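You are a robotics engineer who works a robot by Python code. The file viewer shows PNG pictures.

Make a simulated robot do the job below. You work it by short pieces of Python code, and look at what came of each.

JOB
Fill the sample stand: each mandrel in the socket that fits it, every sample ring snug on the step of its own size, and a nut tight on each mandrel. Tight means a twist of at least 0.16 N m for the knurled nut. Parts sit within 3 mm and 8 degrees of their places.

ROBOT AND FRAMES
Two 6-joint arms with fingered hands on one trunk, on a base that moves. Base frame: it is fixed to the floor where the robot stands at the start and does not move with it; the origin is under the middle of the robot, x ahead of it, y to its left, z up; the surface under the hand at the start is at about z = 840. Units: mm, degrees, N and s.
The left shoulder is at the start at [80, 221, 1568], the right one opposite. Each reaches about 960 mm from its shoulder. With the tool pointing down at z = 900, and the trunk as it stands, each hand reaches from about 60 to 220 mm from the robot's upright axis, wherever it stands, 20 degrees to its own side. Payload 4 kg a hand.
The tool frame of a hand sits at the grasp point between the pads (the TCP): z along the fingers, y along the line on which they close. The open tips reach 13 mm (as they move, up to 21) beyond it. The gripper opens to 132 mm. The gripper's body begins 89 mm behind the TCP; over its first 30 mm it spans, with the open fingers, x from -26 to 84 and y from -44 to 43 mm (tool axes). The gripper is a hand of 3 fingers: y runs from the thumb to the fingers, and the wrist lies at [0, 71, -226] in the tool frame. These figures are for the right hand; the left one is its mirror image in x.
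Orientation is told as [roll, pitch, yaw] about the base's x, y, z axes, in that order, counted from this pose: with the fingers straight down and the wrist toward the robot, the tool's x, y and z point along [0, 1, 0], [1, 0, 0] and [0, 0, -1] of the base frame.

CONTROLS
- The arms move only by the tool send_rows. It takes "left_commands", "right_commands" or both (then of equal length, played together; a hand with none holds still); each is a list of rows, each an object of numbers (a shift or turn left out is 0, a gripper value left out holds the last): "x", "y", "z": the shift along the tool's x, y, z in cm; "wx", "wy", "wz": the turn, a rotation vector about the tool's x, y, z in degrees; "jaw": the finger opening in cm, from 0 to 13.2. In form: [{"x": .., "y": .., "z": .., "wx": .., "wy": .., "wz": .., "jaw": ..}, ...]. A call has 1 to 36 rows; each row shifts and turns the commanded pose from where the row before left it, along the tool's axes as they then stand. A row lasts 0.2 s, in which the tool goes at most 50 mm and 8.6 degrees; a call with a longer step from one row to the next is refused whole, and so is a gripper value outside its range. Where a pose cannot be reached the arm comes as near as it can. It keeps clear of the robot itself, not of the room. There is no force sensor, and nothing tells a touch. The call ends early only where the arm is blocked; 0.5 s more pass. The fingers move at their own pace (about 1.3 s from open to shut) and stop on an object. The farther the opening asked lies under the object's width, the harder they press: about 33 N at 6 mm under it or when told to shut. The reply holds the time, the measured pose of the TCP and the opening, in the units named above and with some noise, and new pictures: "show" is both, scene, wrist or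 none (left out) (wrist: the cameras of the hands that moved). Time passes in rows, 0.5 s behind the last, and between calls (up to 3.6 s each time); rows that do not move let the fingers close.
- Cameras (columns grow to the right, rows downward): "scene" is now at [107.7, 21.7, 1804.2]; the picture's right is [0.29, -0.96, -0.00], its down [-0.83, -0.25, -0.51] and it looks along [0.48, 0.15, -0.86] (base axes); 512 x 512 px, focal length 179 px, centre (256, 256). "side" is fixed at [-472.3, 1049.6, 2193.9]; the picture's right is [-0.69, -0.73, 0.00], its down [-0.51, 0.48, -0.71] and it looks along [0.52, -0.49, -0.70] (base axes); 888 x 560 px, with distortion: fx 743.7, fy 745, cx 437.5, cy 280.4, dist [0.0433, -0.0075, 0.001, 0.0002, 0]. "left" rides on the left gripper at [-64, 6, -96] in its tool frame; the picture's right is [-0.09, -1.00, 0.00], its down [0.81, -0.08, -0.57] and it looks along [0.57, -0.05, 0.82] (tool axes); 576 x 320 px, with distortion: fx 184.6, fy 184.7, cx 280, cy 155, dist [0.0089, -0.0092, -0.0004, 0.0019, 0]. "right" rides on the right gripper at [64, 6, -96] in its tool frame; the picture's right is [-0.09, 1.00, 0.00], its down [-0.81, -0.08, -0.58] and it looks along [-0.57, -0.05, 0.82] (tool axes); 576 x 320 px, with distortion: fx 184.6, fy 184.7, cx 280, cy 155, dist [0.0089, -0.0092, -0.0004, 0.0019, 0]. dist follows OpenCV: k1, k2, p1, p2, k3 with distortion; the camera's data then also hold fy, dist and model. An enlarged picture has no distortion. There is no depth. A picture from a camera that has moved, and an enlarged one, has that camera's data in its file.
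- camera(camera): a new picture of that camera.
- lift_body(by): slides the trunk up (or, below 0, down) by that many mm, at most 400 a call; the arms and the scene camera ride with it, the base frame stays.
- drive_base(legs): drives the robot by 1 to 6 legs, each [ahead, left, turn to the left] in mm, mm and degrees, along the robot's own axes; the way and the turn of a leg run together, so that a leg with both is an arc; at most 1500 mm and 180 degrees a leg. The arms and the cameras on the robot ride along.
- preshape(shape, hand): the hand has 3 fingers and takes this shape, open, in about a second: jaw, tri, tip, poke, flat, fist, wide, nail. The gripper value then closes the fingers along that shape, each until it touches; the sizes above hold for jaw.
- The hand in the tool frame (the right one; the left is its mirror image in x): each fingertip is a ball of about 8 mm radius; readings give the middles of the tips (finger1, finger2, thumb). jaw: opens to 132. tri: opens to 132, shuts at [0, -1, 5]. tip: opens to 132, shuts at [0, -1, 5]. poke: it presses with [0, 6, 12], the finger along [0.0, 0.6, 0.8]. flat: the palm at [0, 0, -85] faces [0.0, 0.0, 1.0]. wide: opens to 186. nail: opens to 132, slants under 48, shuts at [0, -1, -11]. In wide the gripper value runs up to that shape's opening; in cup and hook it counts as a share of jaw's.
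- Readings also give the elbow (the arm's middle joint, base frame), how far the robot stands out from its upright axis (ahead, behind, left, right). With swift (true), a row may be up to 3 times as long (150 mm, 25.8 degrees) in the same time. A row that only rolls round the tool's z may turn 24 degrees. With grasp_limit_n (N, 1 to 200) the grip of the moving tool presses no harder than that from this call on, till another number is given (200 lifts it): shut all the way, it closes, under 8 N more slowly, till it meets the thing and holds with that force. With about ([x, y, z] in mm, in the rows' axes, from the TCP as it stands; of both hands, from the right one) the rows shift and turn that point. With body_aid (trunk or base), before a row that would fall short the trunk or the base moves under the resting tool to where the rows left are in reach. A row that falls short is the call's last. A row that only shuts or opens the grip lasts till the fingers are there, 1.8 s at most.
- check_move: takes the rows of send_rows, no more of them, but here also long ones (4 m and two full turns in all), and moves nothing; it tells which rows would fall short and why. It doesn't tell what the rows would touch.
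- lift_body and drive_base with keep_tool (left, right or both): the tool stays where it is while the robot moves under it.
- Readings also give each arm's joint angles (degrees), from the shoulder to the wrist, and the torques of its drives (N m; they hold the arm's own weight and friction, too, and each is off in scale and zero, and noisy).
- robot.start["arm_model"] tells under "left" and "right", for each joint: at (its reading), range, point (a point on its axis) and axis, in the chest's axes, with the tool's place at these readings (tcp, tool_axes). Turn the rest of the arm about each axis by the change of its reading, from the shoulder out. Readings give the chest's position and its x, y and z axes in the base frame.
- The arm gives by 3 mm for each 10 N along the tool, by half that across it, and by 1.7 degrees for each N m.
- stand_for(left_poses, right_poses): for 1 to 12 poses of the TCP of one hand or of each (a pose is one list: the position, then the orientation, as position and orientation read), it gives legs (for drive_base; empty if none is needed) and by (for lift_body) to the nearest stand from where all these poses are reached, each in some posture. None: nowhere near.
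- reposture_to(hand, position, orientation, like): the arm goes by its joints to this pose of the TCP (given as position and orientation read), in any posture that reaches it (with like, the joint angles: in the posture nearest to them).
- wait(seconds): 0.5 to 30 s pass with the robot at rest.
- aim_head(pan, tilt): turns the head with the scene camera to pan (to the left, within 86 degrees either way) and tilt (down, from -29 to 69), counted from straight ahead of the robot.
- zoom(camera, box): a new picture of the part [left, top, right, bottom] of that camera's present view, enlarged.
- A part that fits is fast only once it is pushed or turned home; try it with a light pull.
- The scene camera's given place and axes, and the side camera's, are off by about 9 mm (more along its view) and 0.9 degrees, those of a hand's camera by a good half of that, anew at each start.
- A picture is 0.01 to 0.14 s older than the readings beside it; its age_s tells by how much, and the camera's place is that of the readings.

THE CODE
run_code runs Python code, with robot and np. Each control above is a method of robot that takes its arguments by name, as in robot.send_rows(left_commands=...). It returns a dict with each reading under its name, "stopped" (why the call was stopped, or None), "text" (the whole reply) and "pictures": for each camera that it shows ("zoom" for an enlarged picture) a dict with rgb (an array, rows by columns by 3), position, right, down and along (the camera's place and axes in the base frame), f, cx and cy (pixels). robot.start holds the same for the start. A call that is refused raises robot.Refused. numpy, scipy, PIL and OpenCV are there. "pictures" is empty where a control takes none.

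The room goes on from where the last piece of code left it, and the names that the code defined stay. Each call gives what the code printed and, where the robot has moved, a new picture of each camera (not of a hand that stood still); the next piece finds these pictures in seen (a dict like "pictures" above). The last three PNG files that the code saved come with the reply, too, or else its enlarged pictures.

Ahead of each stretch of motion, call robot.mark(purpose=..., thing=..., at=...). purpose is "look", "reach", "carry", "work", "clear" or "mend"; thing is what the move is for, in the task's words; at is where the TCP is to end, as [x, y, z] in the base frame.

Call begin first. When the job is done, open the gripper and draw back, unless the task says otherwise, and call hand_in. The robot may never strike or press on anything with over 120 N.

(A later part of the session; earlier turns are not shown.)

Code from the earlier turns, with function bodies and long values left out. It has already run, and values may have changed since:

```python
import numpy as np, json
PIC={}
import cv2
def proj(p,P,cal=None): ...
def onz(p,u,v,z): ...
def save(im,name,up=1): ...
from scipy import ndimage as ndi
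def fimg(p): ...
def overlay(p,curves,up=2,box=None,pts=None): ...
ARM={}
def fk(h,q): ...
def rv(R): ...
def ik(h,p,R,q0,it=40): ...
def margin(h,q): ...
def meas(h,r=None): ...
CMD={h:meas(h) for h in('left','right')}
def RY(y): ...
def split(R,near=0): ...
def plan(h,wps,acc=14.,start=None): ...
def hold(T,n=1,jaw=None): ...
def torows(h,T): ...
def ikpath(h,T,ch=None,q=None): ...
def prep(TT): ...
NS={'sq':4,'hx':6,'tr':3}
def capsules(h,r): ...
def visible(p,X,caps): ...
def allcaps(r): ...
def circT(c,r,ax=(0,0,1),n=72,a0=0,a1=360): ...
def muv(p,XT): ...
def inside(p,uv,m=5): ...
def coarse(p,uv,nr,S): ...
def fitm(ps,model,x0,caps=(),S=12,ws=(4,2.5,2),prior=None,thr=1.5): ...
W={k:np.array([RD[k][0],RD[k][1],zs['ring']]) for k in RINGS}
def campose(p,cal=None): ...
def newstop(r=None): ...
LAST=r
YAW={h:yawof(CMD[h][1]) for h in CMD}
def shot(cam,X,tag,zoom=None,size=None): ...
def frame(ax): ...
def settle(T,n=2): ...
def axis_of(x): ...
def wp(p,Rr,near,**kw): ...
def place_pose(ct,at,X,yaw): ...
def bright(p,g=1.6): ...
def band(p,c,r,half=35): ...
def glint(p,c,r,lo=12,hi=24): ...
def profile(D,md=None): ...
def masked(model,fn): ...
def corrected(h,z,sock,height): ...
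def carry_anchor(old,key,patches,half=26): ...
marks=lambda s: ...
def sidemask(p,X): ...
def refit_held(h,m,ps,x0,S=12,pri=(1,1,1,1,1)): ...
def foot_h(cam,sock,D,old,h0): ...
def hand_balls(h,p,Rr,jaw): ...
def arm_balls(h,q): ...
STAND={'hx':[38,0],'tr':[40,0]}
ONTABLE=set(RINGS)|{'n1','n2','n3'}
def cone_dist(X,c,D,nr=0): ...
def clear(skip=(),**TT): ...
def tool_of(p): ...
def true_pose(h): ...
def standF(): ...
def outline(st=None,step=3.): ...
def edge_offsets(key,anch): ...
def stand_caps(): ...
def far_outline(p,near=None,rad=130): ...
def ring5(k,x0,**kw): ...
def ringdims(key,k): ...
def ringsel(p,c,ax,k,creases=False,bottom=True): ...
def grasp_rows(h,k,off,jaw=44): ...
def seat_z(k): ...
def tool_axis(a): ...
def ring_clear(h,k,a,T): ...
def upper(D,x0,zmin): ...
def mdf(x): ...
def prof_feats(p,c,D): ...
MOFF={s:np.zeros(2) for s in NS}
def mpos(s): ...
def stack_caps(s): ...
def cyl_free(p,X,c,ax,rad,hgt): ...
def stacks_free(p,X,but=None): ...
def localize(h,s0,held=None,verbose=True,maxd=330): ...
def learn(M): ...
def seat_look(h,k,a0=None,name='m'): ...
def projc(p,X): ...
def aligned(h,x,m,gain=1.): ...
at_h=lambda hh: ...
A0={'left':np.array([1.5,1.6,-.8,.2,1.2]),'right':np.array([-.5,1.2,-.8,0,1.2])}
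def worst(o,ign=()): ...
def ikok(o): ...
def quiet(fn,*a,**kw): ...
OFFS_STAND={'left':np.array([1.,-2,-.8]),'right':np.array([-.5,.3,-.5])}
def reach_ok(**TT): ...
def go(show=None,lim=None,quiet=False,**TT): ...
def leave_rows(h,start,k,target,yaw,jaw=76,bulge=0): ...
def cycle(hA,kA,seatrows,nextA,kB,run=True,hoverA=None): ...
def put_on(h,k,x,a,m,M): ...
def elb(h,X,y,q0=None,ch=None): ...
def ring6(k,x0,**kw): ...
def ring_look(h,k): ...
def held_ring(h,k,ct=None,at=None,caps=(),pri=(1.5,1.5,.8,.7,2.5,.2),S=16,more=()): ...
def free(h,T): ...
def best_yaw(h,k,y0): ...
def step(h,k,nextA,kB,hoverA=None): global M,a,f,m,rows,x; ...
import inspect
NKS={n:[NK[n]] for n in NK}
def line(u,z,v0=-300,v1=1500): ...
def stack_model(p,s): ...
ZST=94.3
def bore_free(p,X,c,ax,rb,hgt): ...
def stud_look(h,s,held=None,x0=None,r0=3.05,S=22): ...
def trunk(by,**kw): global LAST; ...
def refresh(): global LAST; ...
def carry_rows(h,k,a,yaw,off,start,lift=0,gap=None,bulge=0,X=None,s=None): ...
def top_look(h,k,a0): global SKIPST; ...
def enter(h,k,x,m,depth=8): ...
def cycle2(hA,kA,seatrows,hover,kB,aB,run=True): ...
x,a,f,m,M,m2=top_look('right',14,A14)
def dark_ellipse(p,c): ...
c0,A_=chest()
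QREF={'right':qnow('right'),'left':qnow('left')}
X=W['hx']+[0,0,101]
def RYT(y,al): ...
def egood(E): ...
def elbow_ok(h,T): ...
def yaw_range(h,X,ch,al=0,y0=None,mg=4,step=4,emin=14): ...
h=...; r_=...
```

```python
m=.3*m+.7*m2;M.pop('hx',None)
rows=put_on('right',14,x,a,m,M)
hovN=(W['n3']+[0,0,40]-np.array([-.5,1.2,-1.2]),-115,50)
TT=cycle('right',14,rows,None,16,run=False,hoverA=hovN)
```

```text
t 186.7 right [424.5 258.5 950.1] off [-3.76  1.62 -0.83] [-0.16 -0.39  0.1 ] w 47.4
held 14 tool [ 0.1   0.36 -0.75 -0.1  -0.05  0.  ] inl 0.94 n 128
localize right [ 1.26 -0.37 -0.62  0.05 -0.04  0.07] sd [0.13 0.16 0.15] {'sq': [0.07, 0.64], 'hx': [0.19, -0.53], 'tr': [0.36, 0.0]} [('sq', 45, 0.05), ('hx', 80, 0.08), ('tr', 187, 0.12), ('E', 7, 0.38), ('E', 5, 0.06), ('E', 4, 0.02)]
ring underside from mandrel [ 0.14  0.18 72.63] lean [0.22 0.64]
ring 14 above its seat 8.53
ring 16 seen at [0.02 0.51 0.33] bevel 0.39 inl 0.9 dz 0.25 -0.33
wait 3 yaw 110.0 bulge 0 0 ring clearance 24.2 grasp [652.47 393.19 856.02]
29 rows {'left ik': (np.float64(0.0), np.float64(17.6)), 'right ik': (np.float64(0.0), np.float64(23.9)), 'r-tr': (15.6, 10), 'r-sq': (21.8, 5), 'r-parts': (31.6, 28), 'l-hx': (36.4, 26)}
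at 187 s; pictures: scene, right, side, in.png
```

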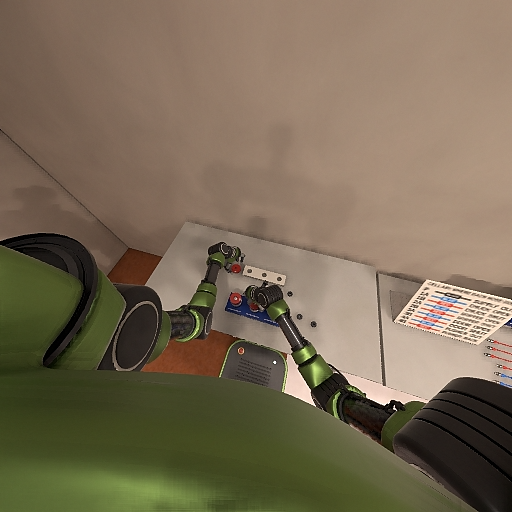

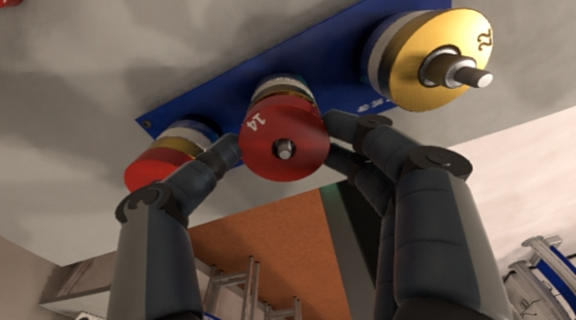

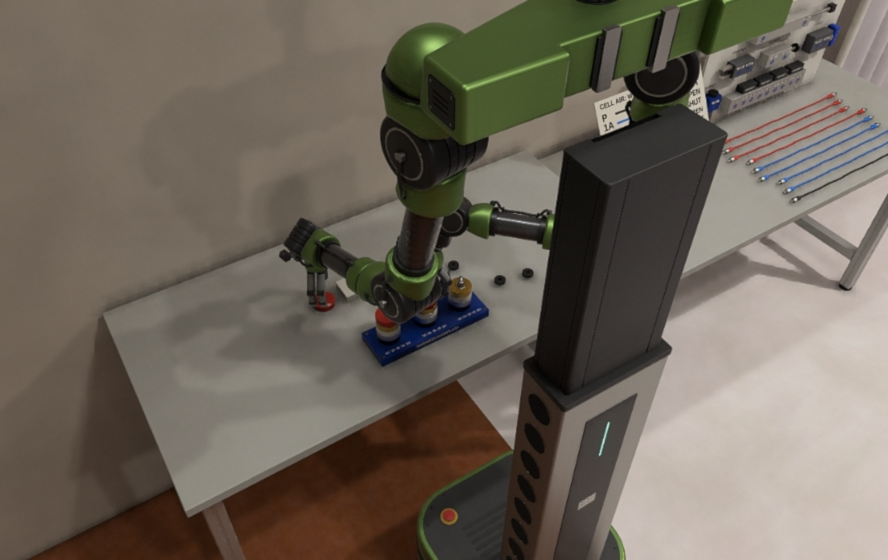

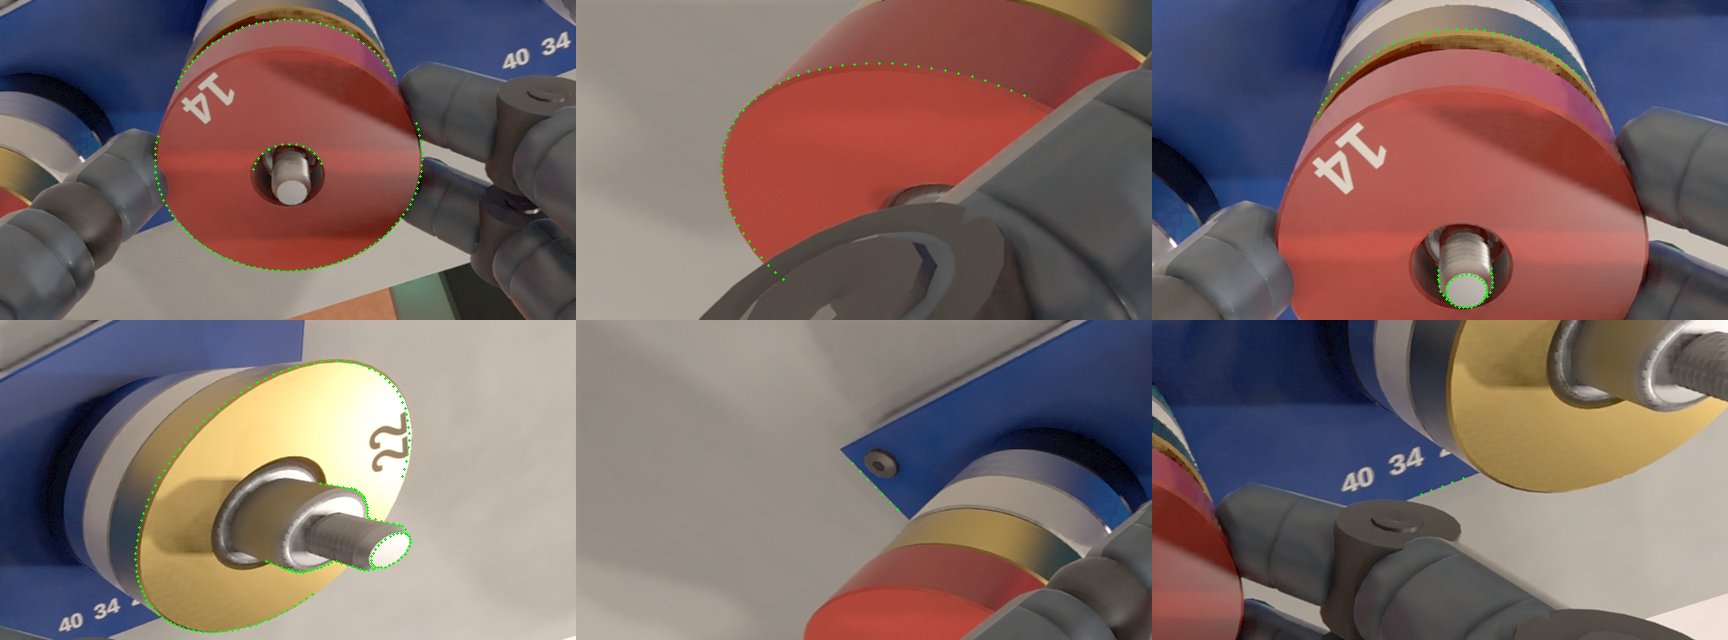

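```python
OFFS_STAND['left']=np.array([1.,-.8,-2.]);A0['left']=np.array([.2,1.5,-.5,.15,1.1])
cycle('right',14,rows,None,16,hoverA=hovN)
x,a,f,m,M,m2=top_look('left',16,A0['left'])
```

```text
ring 16 seen at [0.03 0.52 0.35] bevel 0.39 inl 0.89 dz 0.25 -0.35
wait 3 yaw 110.0 bulge 0 0 ring clearance 23.3 grasp [652.47 393.2  856.03]
29 rows {'left ik': (np.float64(0.0), np.float64(17.4)), 'right ik': (np.float64(0.0), np.float64(23.9)), 'r-tr': (15.6, 10), 'r-sq': (21.8, 5), 'r-parts': (31.6, 28), 'l-hx': (36.6, 19)}
t 193.0 right [373.5 -52.3 895.2] off [-1.82  1.26  0.2 ] [-0.12 -0.5  -0.  ] w 49.6
t 193.0 left [409.2 157.4 963.1] off [ 1.81 -2.57 -3.09] [ 0.12 -0.33  0.39] w 49.1
[[-12.3, 32.0, 5.4], [11.9, 32.7, 5.5], [0.8, -31.5, 3.1]]
held 16 tool [-0.49  1.73 -0.29  0.2   0.87  0.01] inl 0.87 n 124
localize left [ 0.58  0.82 -0.71  0.05 -0.01 -0.02] sd [0.23 0.18 0.25] {'hx': [0.22, -0.48]} [('hx', 107, 0.08), ('E', 15, 0.04), ('E', 11, 0.07)]
ring underside from mandrel [ 0.99 -0.39 85.15] lean [-0.28 -0.32]
stud tr at [ 0.9  -0.17] r 2.96 inl 1.0 n 48
underside from stud [ 0.54 -0.27 85.15]
at 193 s; pictures: scene, right, left, side, m.png, stud.png
```

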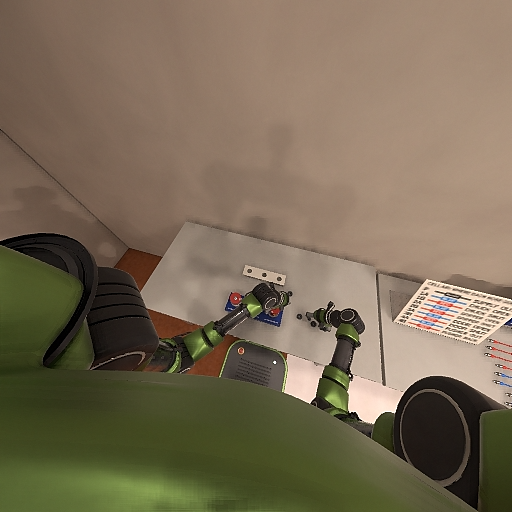

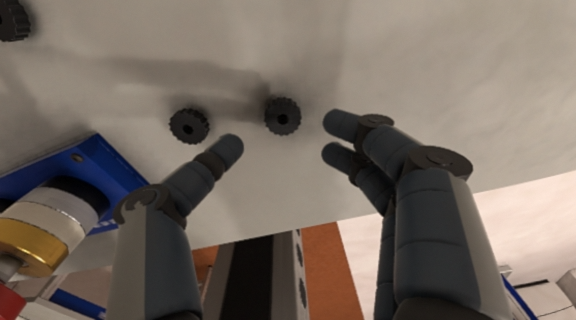

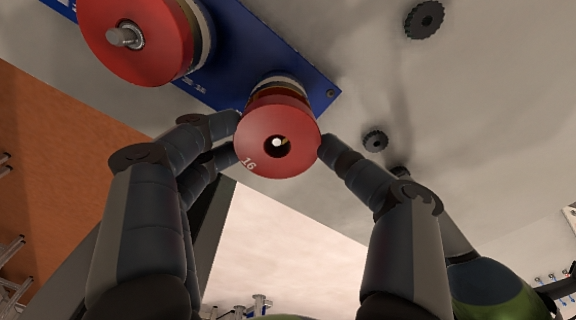

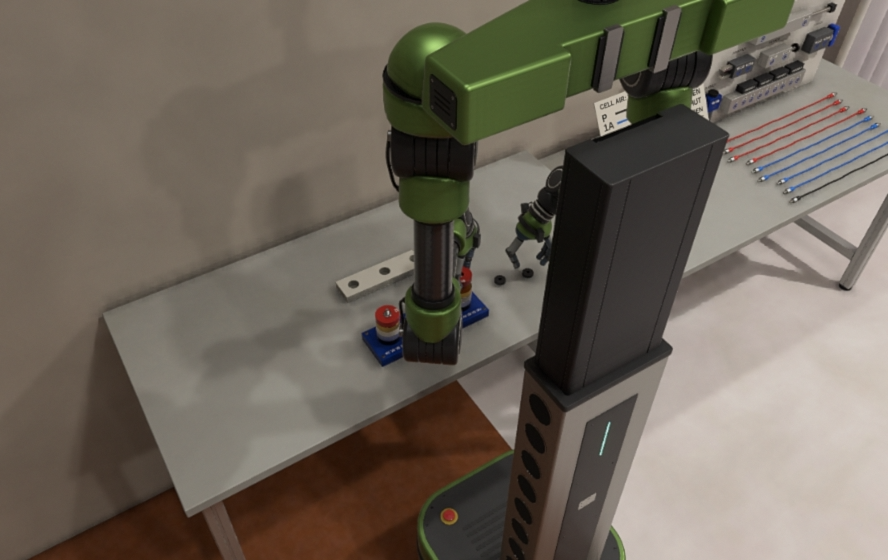

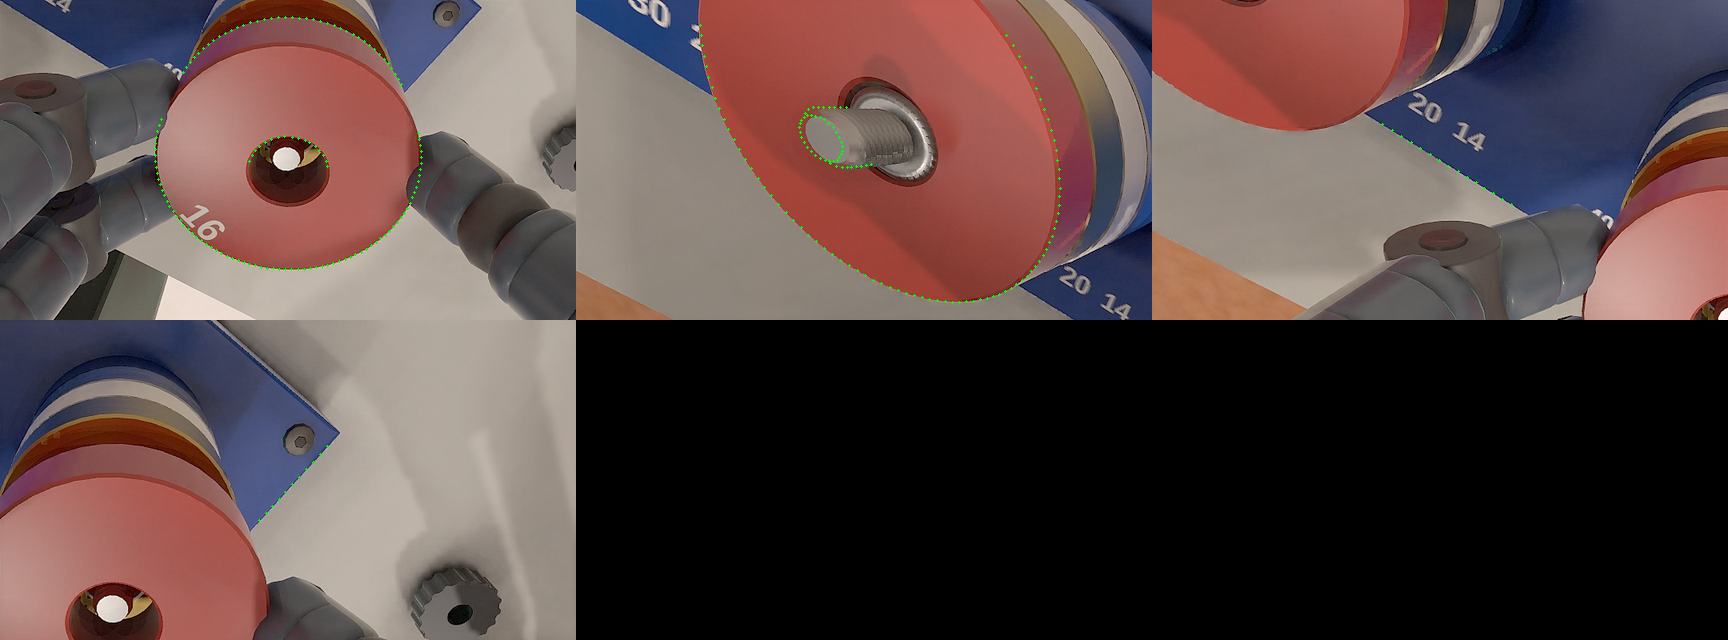

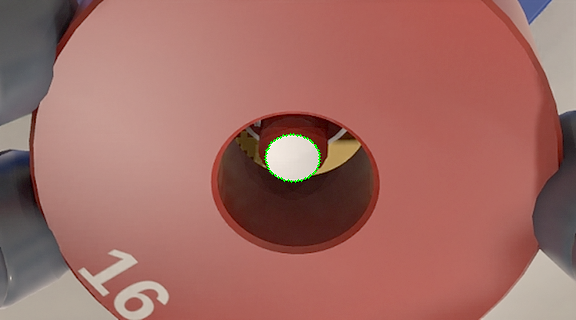

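```python
m=.3*m+.7*m2;M.pop('tr',None)
rows=put_on('left',16,x,a,m,M)
k3=shot('right',W['n3']-[0,0,4],'n3',zoom=6);k2=shot('right',W['n2']-[0,0,4],'n2',zoom=6)
def gam(p,g=.45): return (255*(p['rgb']/255.)**g).astype(np.uint8)
save(cv2.resize(np.hstack([gam(PIC[k3]),gam(PIC[k2])]),None,fx=1.5,fy=1.5,interpolation=cv2.INTER_CUBIC),'nut')
```

```text
t 194.6 left [406.2 158.6 951.7] off [-0.59 -1.76 -1.45] [ 0.33 -0.01  0.31] w 48.6
held 16 tool [-0.48  1.4  -0.16  0.28  0.86 -0.01] inl 0.91 n 123
localize left [-0.28 -0.72 -0.46  0.04  0.01 -0.08] sd [0.18 0.15 0.21] {'hx': [0.16, -0.33], 'tr': [0.5, -0.03]} [('hx', 106, 0.08), ('tr', 60, 0.06), ('E', 15, 0.04), ('E', 12, 0.18)]
ring underside from mandrel [-0.39  0.23 72.23] lean [ 0.18 -0.23]
ring 16 above its seat 8.13
at 195 s; pictures: scene, left, side, in.png, nut.png
```

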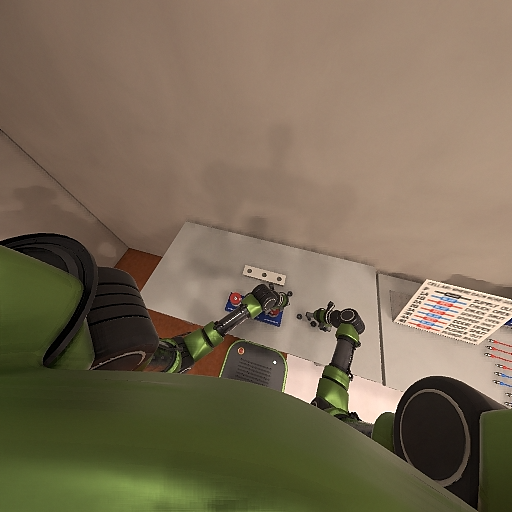

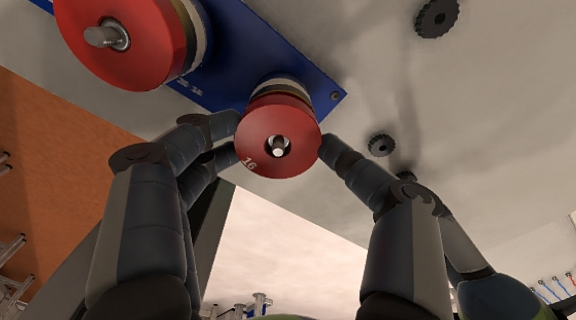

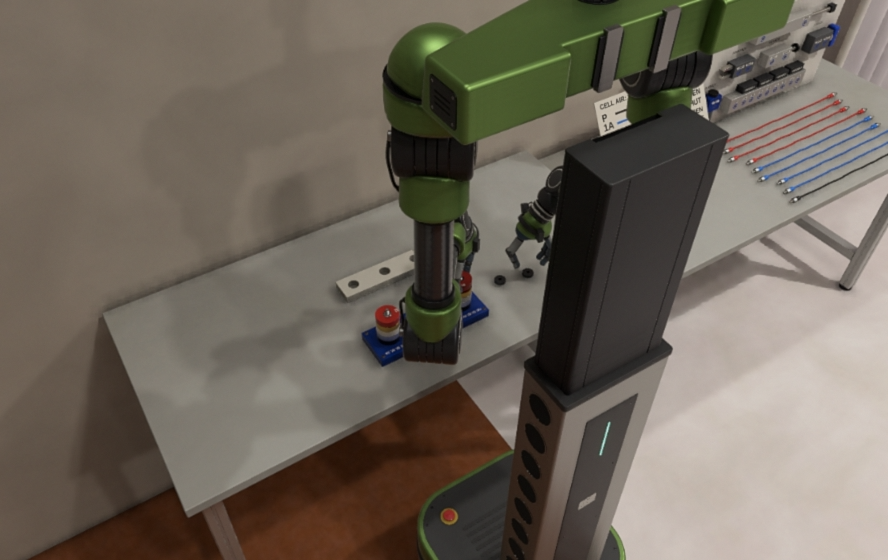

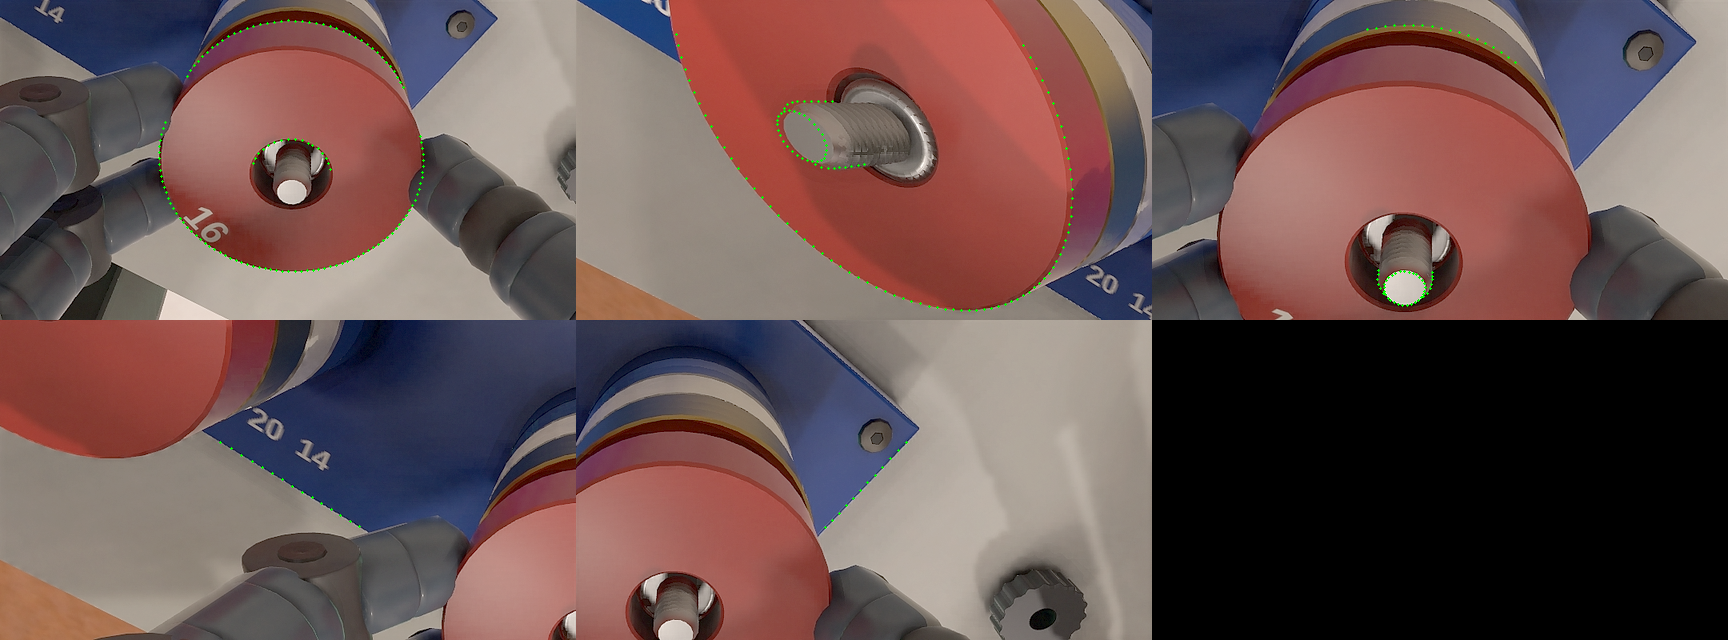

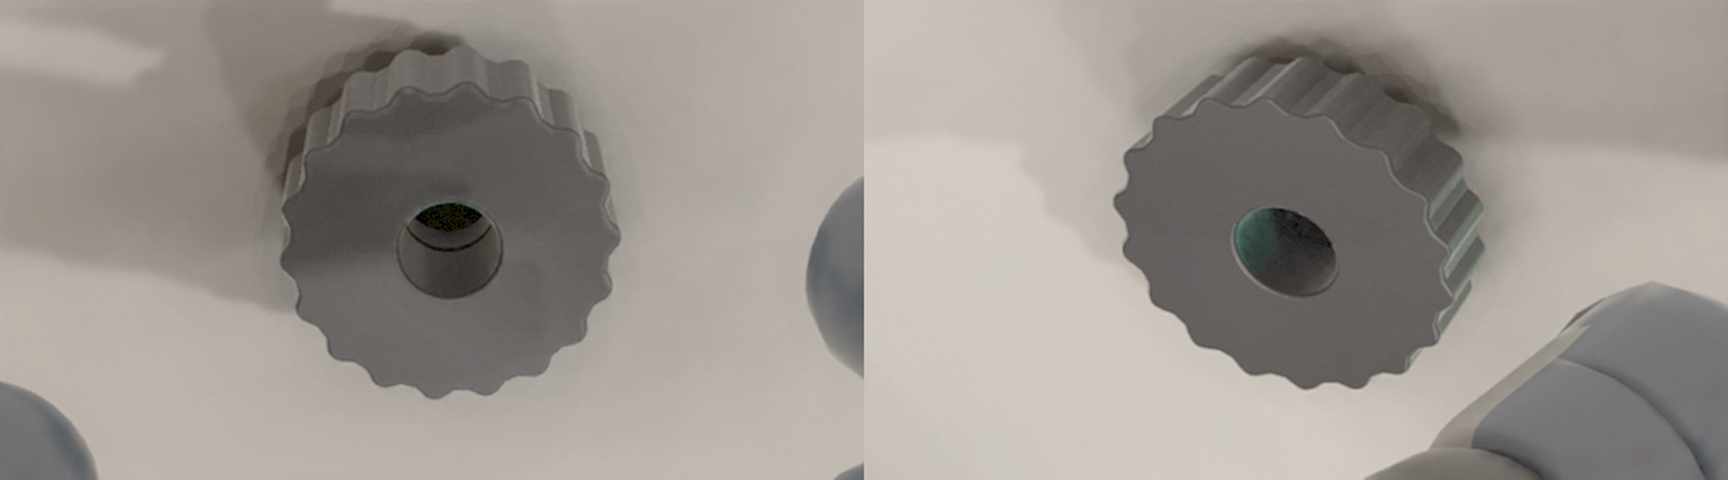

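```python
def gp(p,g=.5):
    q=dict(p);q['rgb']=gam(p,g);q.pop('_g',None)
    for k in list(q): 
        if k.startswith('_'): q.pop(k)
    return q
def unwrap(p,c,ax=(0,0,1),rs=np.arange(3,17,.05),n=720):
    F=frame(np.array(ax,float));th=np.radians(np.arange(n)*360/n);X=c+(rs[:,None,None]*np.stack([np.cos(th),np.sin(th),0*th],1)[None])@F.T
    uv=proj(p,X.reshape(-1,3)).reshape(len(rs),n,2).astype(np.float32);return cv2.remap(p['rgb'],uv[...,0],uv[...,1],cv2.INTER_LINEAR)
p3=gp(PIC[k3]);g=fitm(p3,lambda x,p:circT(np.r_[x[:2],853.8],x[2],n=48),np.r_[W['n3'][:2],4.5],(),S=25);print(g['x'],g['inl'])
c=np.r_[g['x'][:2],853.8];U=unwrap(p3,c);save(cv2.resize(U,None,fx=2.3,fy=2.3),'u')
G=cv2.GaussianBlur(U.astype(np.float32).mean(2),(0,0),1.);d=np.diff(G,axis=0);rs=np.arange(3,17,.05)[:-1]+.025
sel=(rs>12.5)&(rs<15.6);rr=rs[sel][d[sel].argmax(0)];st=d[sel].max(0)
good=st>np.percentile(st,55);th=np.radians(np.arange(720)/2)
Am=np.c_[np.ones(720),np.cos(th),np.sin(th),np.cos(18*th),np.sin(18*th),np.cos(36*th),np.sin(36*th)]
co=np.linalg.lstsq(Am[good],rr[good],rcond=None)[0];print(co.round(3),np.std((Am@co-rr)[good]),np.hypot(*co[3:5]),np.hypot(*co[5:7]),np.degrees(np.arctan2(co[4],co[3])),np.degrees(np.arctan2(co[6],co[5])))
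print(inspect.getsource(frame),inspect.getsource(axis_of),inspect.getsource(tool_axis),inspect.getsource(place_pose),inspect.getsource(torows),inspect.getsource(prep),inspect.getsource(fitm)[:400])
```

```text
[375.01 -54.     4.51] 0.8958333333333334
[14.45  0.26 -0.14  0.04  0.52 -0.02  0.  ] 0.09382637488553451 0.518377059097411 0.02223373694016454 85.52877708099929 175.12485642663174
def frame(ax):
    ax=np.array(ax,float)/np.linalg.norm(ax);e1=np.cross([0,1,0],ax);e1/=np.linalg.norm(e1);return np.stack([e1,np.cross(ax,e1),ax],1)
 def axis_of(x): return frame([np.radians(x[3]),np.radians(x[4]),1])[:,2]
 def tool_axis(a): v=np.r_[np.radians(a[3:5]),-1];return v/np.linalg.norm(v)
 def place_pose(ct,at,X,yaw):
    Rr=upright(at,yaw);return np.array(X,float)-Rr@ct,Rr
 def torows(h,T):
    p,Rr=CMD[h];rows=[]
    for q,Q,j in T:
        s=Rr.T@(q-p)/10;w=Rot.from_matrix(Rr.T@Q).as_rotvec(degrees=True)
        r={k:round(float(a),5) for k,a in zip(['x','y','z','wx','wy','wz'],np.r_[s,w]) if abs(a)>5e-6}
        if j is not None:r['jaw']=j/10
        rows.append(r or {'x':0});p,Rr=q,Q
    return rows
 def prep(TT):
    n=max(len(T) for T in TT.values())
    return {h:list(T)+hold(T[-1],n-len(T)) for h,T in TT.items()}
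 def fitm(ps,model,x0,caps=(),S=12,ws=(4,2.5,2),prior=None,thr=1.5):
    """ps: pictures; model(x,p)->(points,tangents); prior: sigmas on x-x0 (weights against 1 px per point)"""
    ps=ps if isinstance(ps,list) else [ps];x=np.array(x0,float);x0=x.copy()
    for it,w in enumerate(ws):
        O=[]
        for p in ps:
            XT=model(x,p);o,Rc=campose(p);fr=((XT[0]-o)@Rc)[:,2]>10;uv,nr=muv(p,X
at 195 s; pictures: u.png
```

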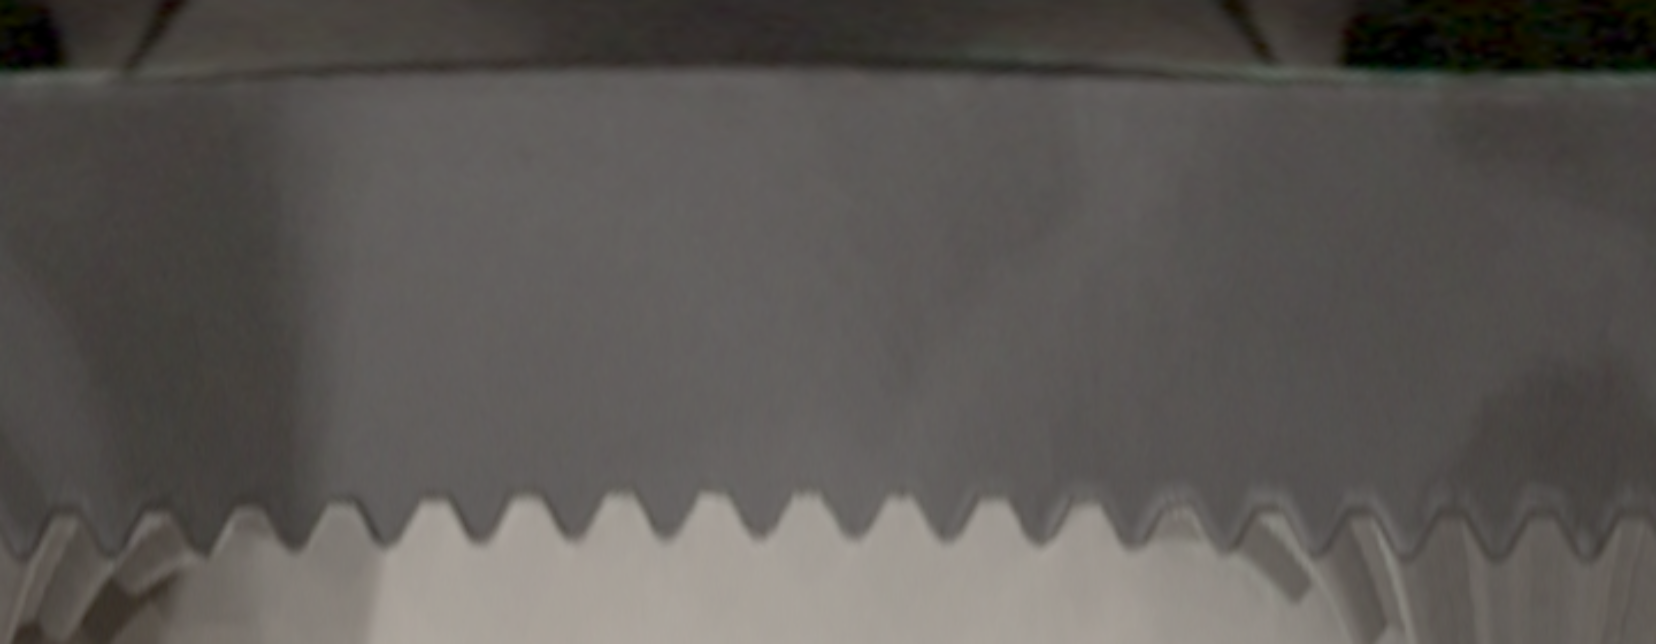

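```python
NTH=np.radians(np.arange(0,360,2.5))
def nut_model(x,p=None,hole=True,amp=.52):
    F=frame(axis_of(x));th=NTH+np.radians(x[5]);r_=14.45+amp*np.cos(18*NTH);dr=-amp*18*np.sin(18*NTH)
    e=np.stack([np.cos(th),np.sin(th),0*th],1);t=np.stack([-np.sin(th),np.cos(th),0*th],1)
    X=r_[:,None]*e;T=r_[:,None]*t+dr[:,None]*e;T/=np.linalg.norm(T,axis=1)[:,None]
    if hole: X=np.vstack([X,4.52*e[::3]]);T=np.vstack([T,t[::3]])
    return x[:3]+X@F.T,T@F.T
def nut_score(p,x,caps):
    XT=nut_model(x,hole=False);uv,nr=muv(p,XT);ok=inside(p,uv)&visible(p,XT[0],caps);f_=cv2.GaussianBlur(fimg(p),(0,0),.8)
    s=lambda d:np.stack([ndi.map_coordinates(f_[...,c],[(uv+d*nr)[:,1],(uv+d*nr)[:,0]],order=1,mode='nearest') for c in range(3)],-1)
    return np.sqrt(np.minimum(np.linalg.norm(s(1.2)-s(-1.2),axis=1),30))[ok].mean()
def nut_fit(p,x0,caps=(),prior=(3,3,3,2,2),S=26):
    x0=np.r_[x0[:5],0.];p=gp(p)
    X,T=circT(x0[:3],4.52,axis_of(x0),n=48);X2,T2=nut_model(x0,hole=False,amp=0);XT=(np.vstack([X,X2[::3]]),np.vstack([T,T2[::3]]));uv,nr=muv(p,XT);ok=inside(p,uv)&visible(p,XT[0],caps)
    sh=coarse(p,uv[ok],nr[ok],S);c=proj(p,x0[None,:3])[0]+sh;x1=x0.copy();x1[:3]=onz(p,c[0],c[1],x0[2]);best=None
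    for ph in(0,4,8,12,16):
        x1[5]=ph;g=fitm(p,nut_model,x1,caps,S=0,ws=(7,4,2.5),prior=np.r_[prior,50]*.25,thr=1.0)
        if g is None: continue
        g['sc']=nut_score(p,g['x'],caps)
        if best is None or g['sc']>best['sc']:best=g
    best['x'][5]%=20;best['p']=p;return best
def nut_img(g): return overlay(g['p'],[nut_model(g['x'])[0]],1)
ims=[]
for n,k in(('n3',k3),('n2',k2),('n1',NKS['n1'][1])):
    g=nut_fit(PIC[k],np.r_[W[n],0,0],allcaps(LAST) if n!='n1' else ());print(n,g['x']-np.r_[W[n],0,0,0],g['inl'].round(2),g['med'].round(2),g['n'],g['sc'].round(2));ims.append(nut_img(g))
save(np.hstack(ims),'nut')
```

```text
n3 [ 0.35 -1.71 -0.24  0.03 -0.15  4.96] 0.77 0.26 192 5.02
n2 [ 0.47 -0.89 -0.38 -0.19  0.38  0.91] 0.89 0.33 192 4.83
n1 [-0.01  0.11 -0.69 -0.12 -0.37 15.3 ] 0.93 0.36 192 4.79
at 195 s; pictures: nut.png
```

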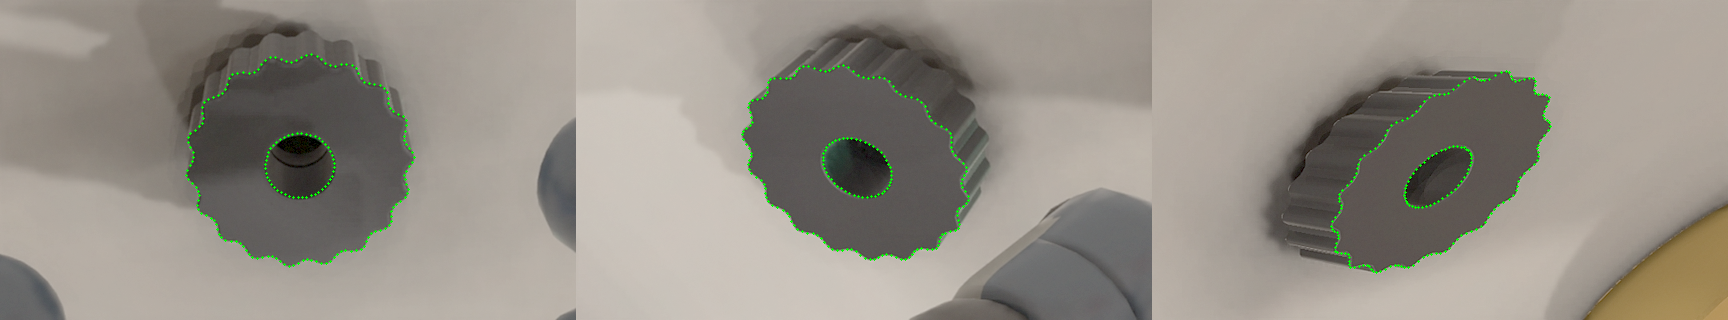

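```python
GN=np.array([0,1.7,.7])   # nut's top centre in the tool frame
def nut_look(h,n):
    key=shot(h,W[n]-[0,0,3],n,zoom=6);p=PIC[key];g=nut_fit(p,np.r_[W[n],0,0],allcaps(LAST),prior=(3,3,3,.01,.01));x=g['x']
    t,Rr=tool_of(p);dz1=.5*(meas(h)[0][2]-t[2]);dz2=np.clip(W[n][2]-.35-x[2],-2,2);dz=.55*dz1+.45*dz2
    print(n,'seen at',x[:3]-W[n],'inl',g['inl'].round(2),'dz',round(dz1,2),round(dz2,2));assert g['inl']>.55 and np.linalg.norm(x[:3]-W[n])<4.5
    o=campose(p)[0];d=x[:3]-o;c=o+d*(W[n][2]-dz-o[2])/d[2]
    return t+(W[n]-c)-CMD[h][0],g
def nut_fetch(h,n,s,off,yaw,offs,gap=28,a=None):
    a=np.r_[GN,0,1.] if a is None else a
    y=split(CMD[h][1],YAW[h])[0];g=W[n]-RY(y)@GN-off
    T=plan(h,[dict(p=g+[0,0,18],yaw=y,tilt=(0,0),v=30,b=10),dict(p=g,v=12)],acc=10);T=T+hold(T[-1],1)+hold(T[-1],3,18)
    p,Rr=place_pose(a[:3],tool_axis(a),mpos(s)+[0,0,ZST+gap+14],yaw);p=p-offs;d=(p-g)*[1,1,0];L=np.linalg.norm(d);u=d/L
    near=[q for q in np.arange(0,L,5.) if min(np.linalg.norm((g+u*q-W[m])[:2]) for m in NS)<105];s1=near[0]
    w=[dict(d=[0,0,30],v=30,b=18),dict(p=np.r_[(g+u*s1)[:2],p[2]],yaw=y+(yaw-y)*max(s1/L,.4),b=35),wp(p,Rr,yaw)]
    return T,plan(h,w,start=T[-1][:2]),g,p
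T0=list(rows);T0+=hold(T0[-1],2,70);PARK=np.array([560,580,1050.])
TA=T0+plan('left',[dict(p=np.r_[T0[-1][0][:2],992],v=40,b=20),dict(p=[450,300,1015],yaw=118,tilt=(0,0),b=60,jaw=76),dict(p=PARK,yaw=150,tilt=(0,0))],start=T0[-1][:2])
STAND['tr'][1]=5
off,g=nut_look('right','n3');Tg,Tc,gg,p=nut_fetch('right','n3','tr',off,-66,np.array([0,1.,-1.2]))
print(off,gg,p,free('left',TA),free('right',Tg+Tc))
for wait in range(3,20):
    TT=dict(left=TA,right=hold(CMD['right'],wait)+Tg+settle(Tc));o=quiet(clear,[('left','tr'),('right','n3')],**TT)
    if o['arms'][0]>45:break
print(wait);o=clear([('left','tr'),('right','n3')],**TT);print(reach_ok(**TT))
```

```text
n3 seen at [ 0.36 -1.69 -0.3 ] inl 0.77 dz 0.4 -0.05
[-1.03  1.67 -0.4 ] [376.57 -52.49 854.9 ] [ 407.    161.08 1001.39] True True
3
23 rows {'left ik': (np.float64(0.0), np.float64(19.1)), 'right ik': (np.float64(0.0), np.float64(12.3)), 'l-hx': (19.7, 5), 'l-sq': (45.3, 12), 'r-tr': (31.3, 18), 'r-parts': (13.4, 7)}
(True, 'every row is in reach\nleft fingertips at the last pose, as now bent (base frame): [[536.0, 606.0, 1044.0], [524.0, 585.0, 1044.0], [586.0, 564.0, 1046.0]]\nright fingertips at the last pose, as now bent (base frame): [[428.0, 138.0, 996.0], [407.0, 128.0, 996.0], [390.0, 194.0, 995.0]]')
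at 195 s; pictures: scene, side, 751_zoom.png
```

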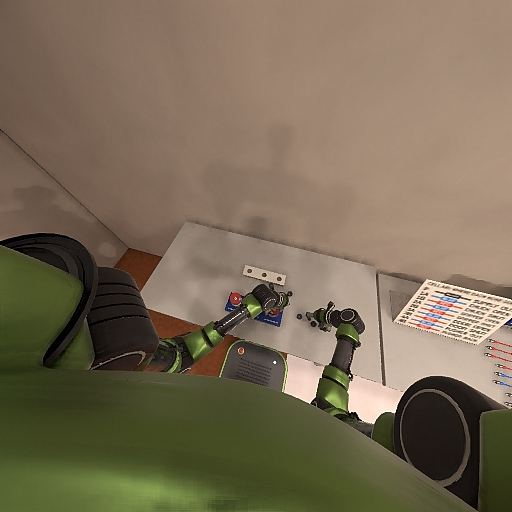

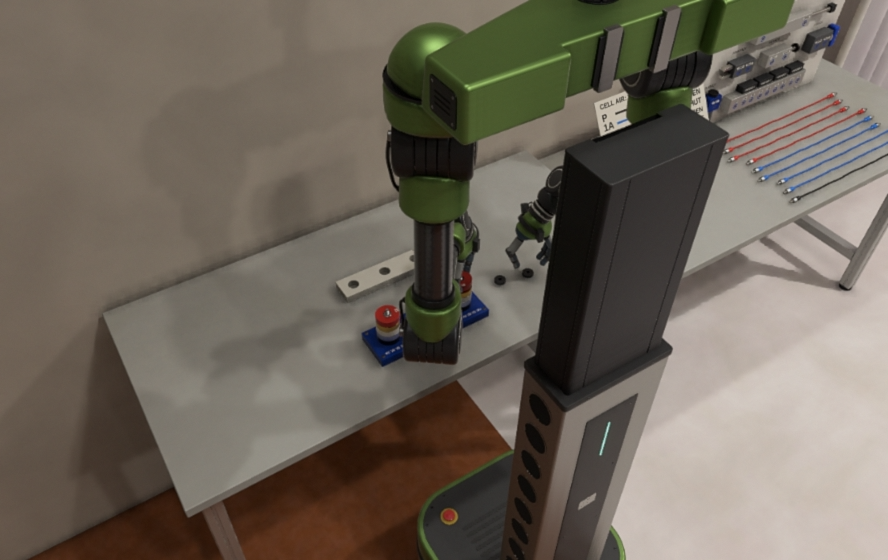

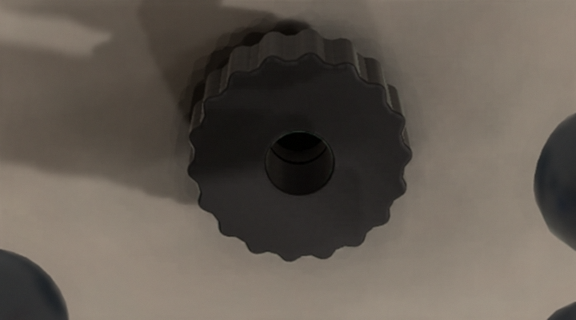

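```python
robot.mark(purpose='carry',thing='knurled nut (the other hand sets ring 16 home and clears)',at=p.tolist())
r=go(lim=18,**TT);newstop();print(r['right_fingertips']);ONTABLE.discard('n3')
def held_nut(h,a0=None,prior=(1.5,1.5,1.5,1.5,2.5)):
    t,Rr=true_pose(h);a0=np.r_[GN,0,1.] if a0 is None else a0;ax=Rr@tool_axis(a0);x0=np.r_[t+Rr@a0[:3],np.degrees(ax[:2]/ax[2])]
    key=shot(h,x0[:3]-[0,0,3],'heldnut',zoom=4.5);g=nut_fit(PIC[key],x0,capsules(h,LAST),prior=prior);x=g['x'];t,Rr=tool_of(PIC[key])
    v=Rr.T@axis_of(x);a=np.r_[Rr.T@(x[:3]-t),np.degrees(v[:2]/-v[2])];e=Rr.T@frame(axis_of(x))@[np.cos(np.radians(x[5])),np.sin(np.radians(x[5])),0]
    g['ph']=np.degrees(np.arctan2(-e[1],e[0]))%20
    print('nut in tool',a,'rib phase in tool',g['ph'].round(1),'in room',x[5].round(1),'inl',g['inl'].round(2),'n',g['n']);return x,a,g
xn,an,g=held_nut('right');save(nut_img(g),'nut')
```

```text
t 200.2 left [ 558.4  580.2 1047.6] off [-1.6  0.2 -2.4] [ 0.14  0.04 -0.  ] w 74.1
t 200.2 right [ 404.   162.3 1001.1] off [-3.    1.22 -0.29] [ 0.2  -0.46  0.21] w 24.3
[[12.7, 18.2, 5.4], [-12.1, 19.3, 5.0], [-0.1, -18.4, 3.4]]
nut in tool [-0.91  2.38  0.53 -0.03  1.97] rib phase in tool 9.2 in room 13.5 inl 0.85 n 183
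at 200 s; pictures: scene, right, left, side, nut.png
```

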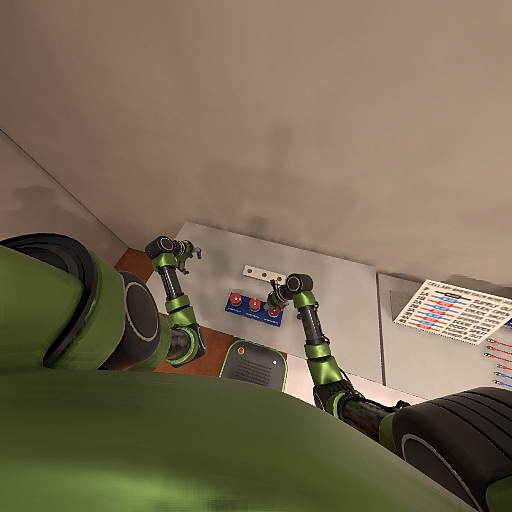

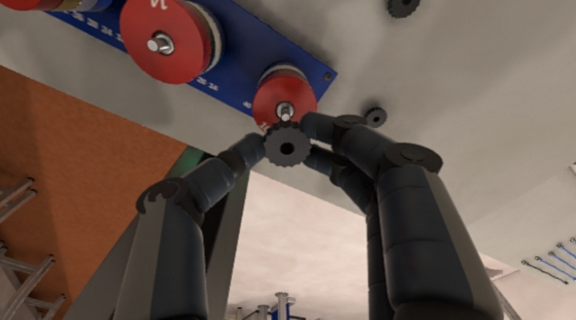

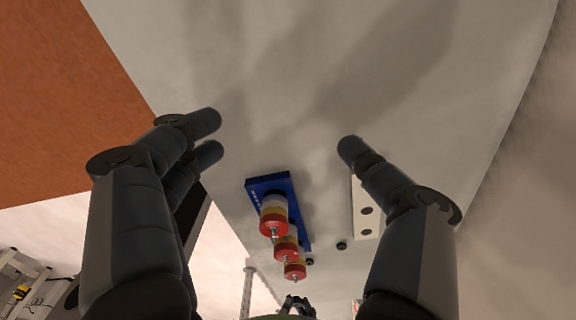

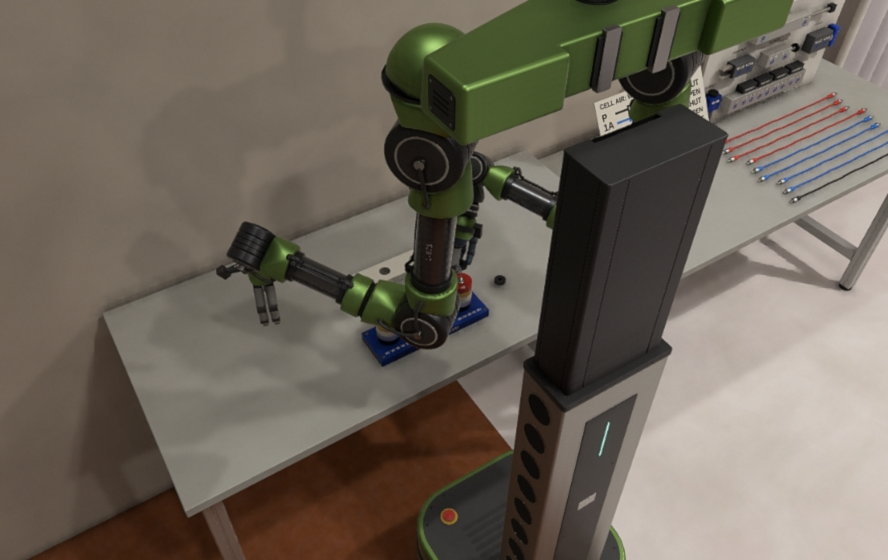

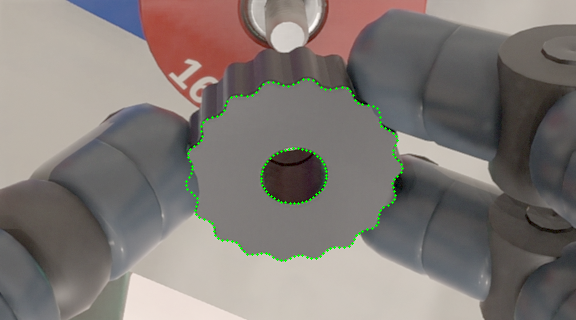

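```python
def nut_over(h,s,a0=None,stud=True,name='m'):
    xn,an,g=held_nut(h,a0);M,L=localize(h,s,(xn[:3],axis_of(xn),15,14))
    t,Rr=true_pose(h);ax=Rr@tool_axis(an);x=np.r_[t+Rr@an[:3],np.degrees(ax[:2]/ax[2])];m=W[s]+np.r_[M.get(s,MOFF[s]),0];ims=[nut_img(g)]
    if stud:
        m2,im=stud_look(h,s);ims.append(im);m=m2
    print('nut underside from stud axis',(x[:3]-14*axis_of(x)-m),'lean',x[3:])
    ims+=[overlay(bright(l['p']),[l['X']+(np.r_[M[l['s']],0] if l['s'] else 0)],1) for l in L];ims=(ims+[ims[0]*0]*6)[:6];ims=[cv2.resize(q,(576,320)) for q in ims]
    if name: save(np.vstack([np.hstack(ims[:3]),np.hstack(ims[3:])]),name)
    return x,an,g,m,M
x,an,g,m,M=nut_over('right','tr',an)
kk=shot('left',W['hx']+[0,0,60],'stand',zoom=2.6);k5=shot('left',W['tr']+[0,0,90],'tr',zoom=6)
save(cv2.resize(np.hstack([PIC[kk]['rgb'],PIC[k5]['rgb']])[::-1,::-1],None,fx=1.5,fy=1.5,interpolation=cv2.INTER_CUBIC),'l')
```

```text
nut in tool [-0.87  2.37  0.48 -0.08  2.21] rib phase in tool 9.0 in room 13.3 inl 0.88 n 182
localize right [ 0.57 -0.09 -0.92 -0.02 -0.07 -0.03] sd [0.18 0.18 0.3 ] {'hx': [0.22, -0.45], 'tr': [0.31, -0.08]} [('hx', 132, 0.1), ('tr', 78, 0.08), ('E', 36, 0.06)]
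stud tr at [ 0.6  -0.27] r 2.98 inl 0.89 n 46
nut underside from stud axis [ -2.41   0.44 122.57] lean [-0.   -1.34]
at 200 s; pictures: m.png, l.png
```

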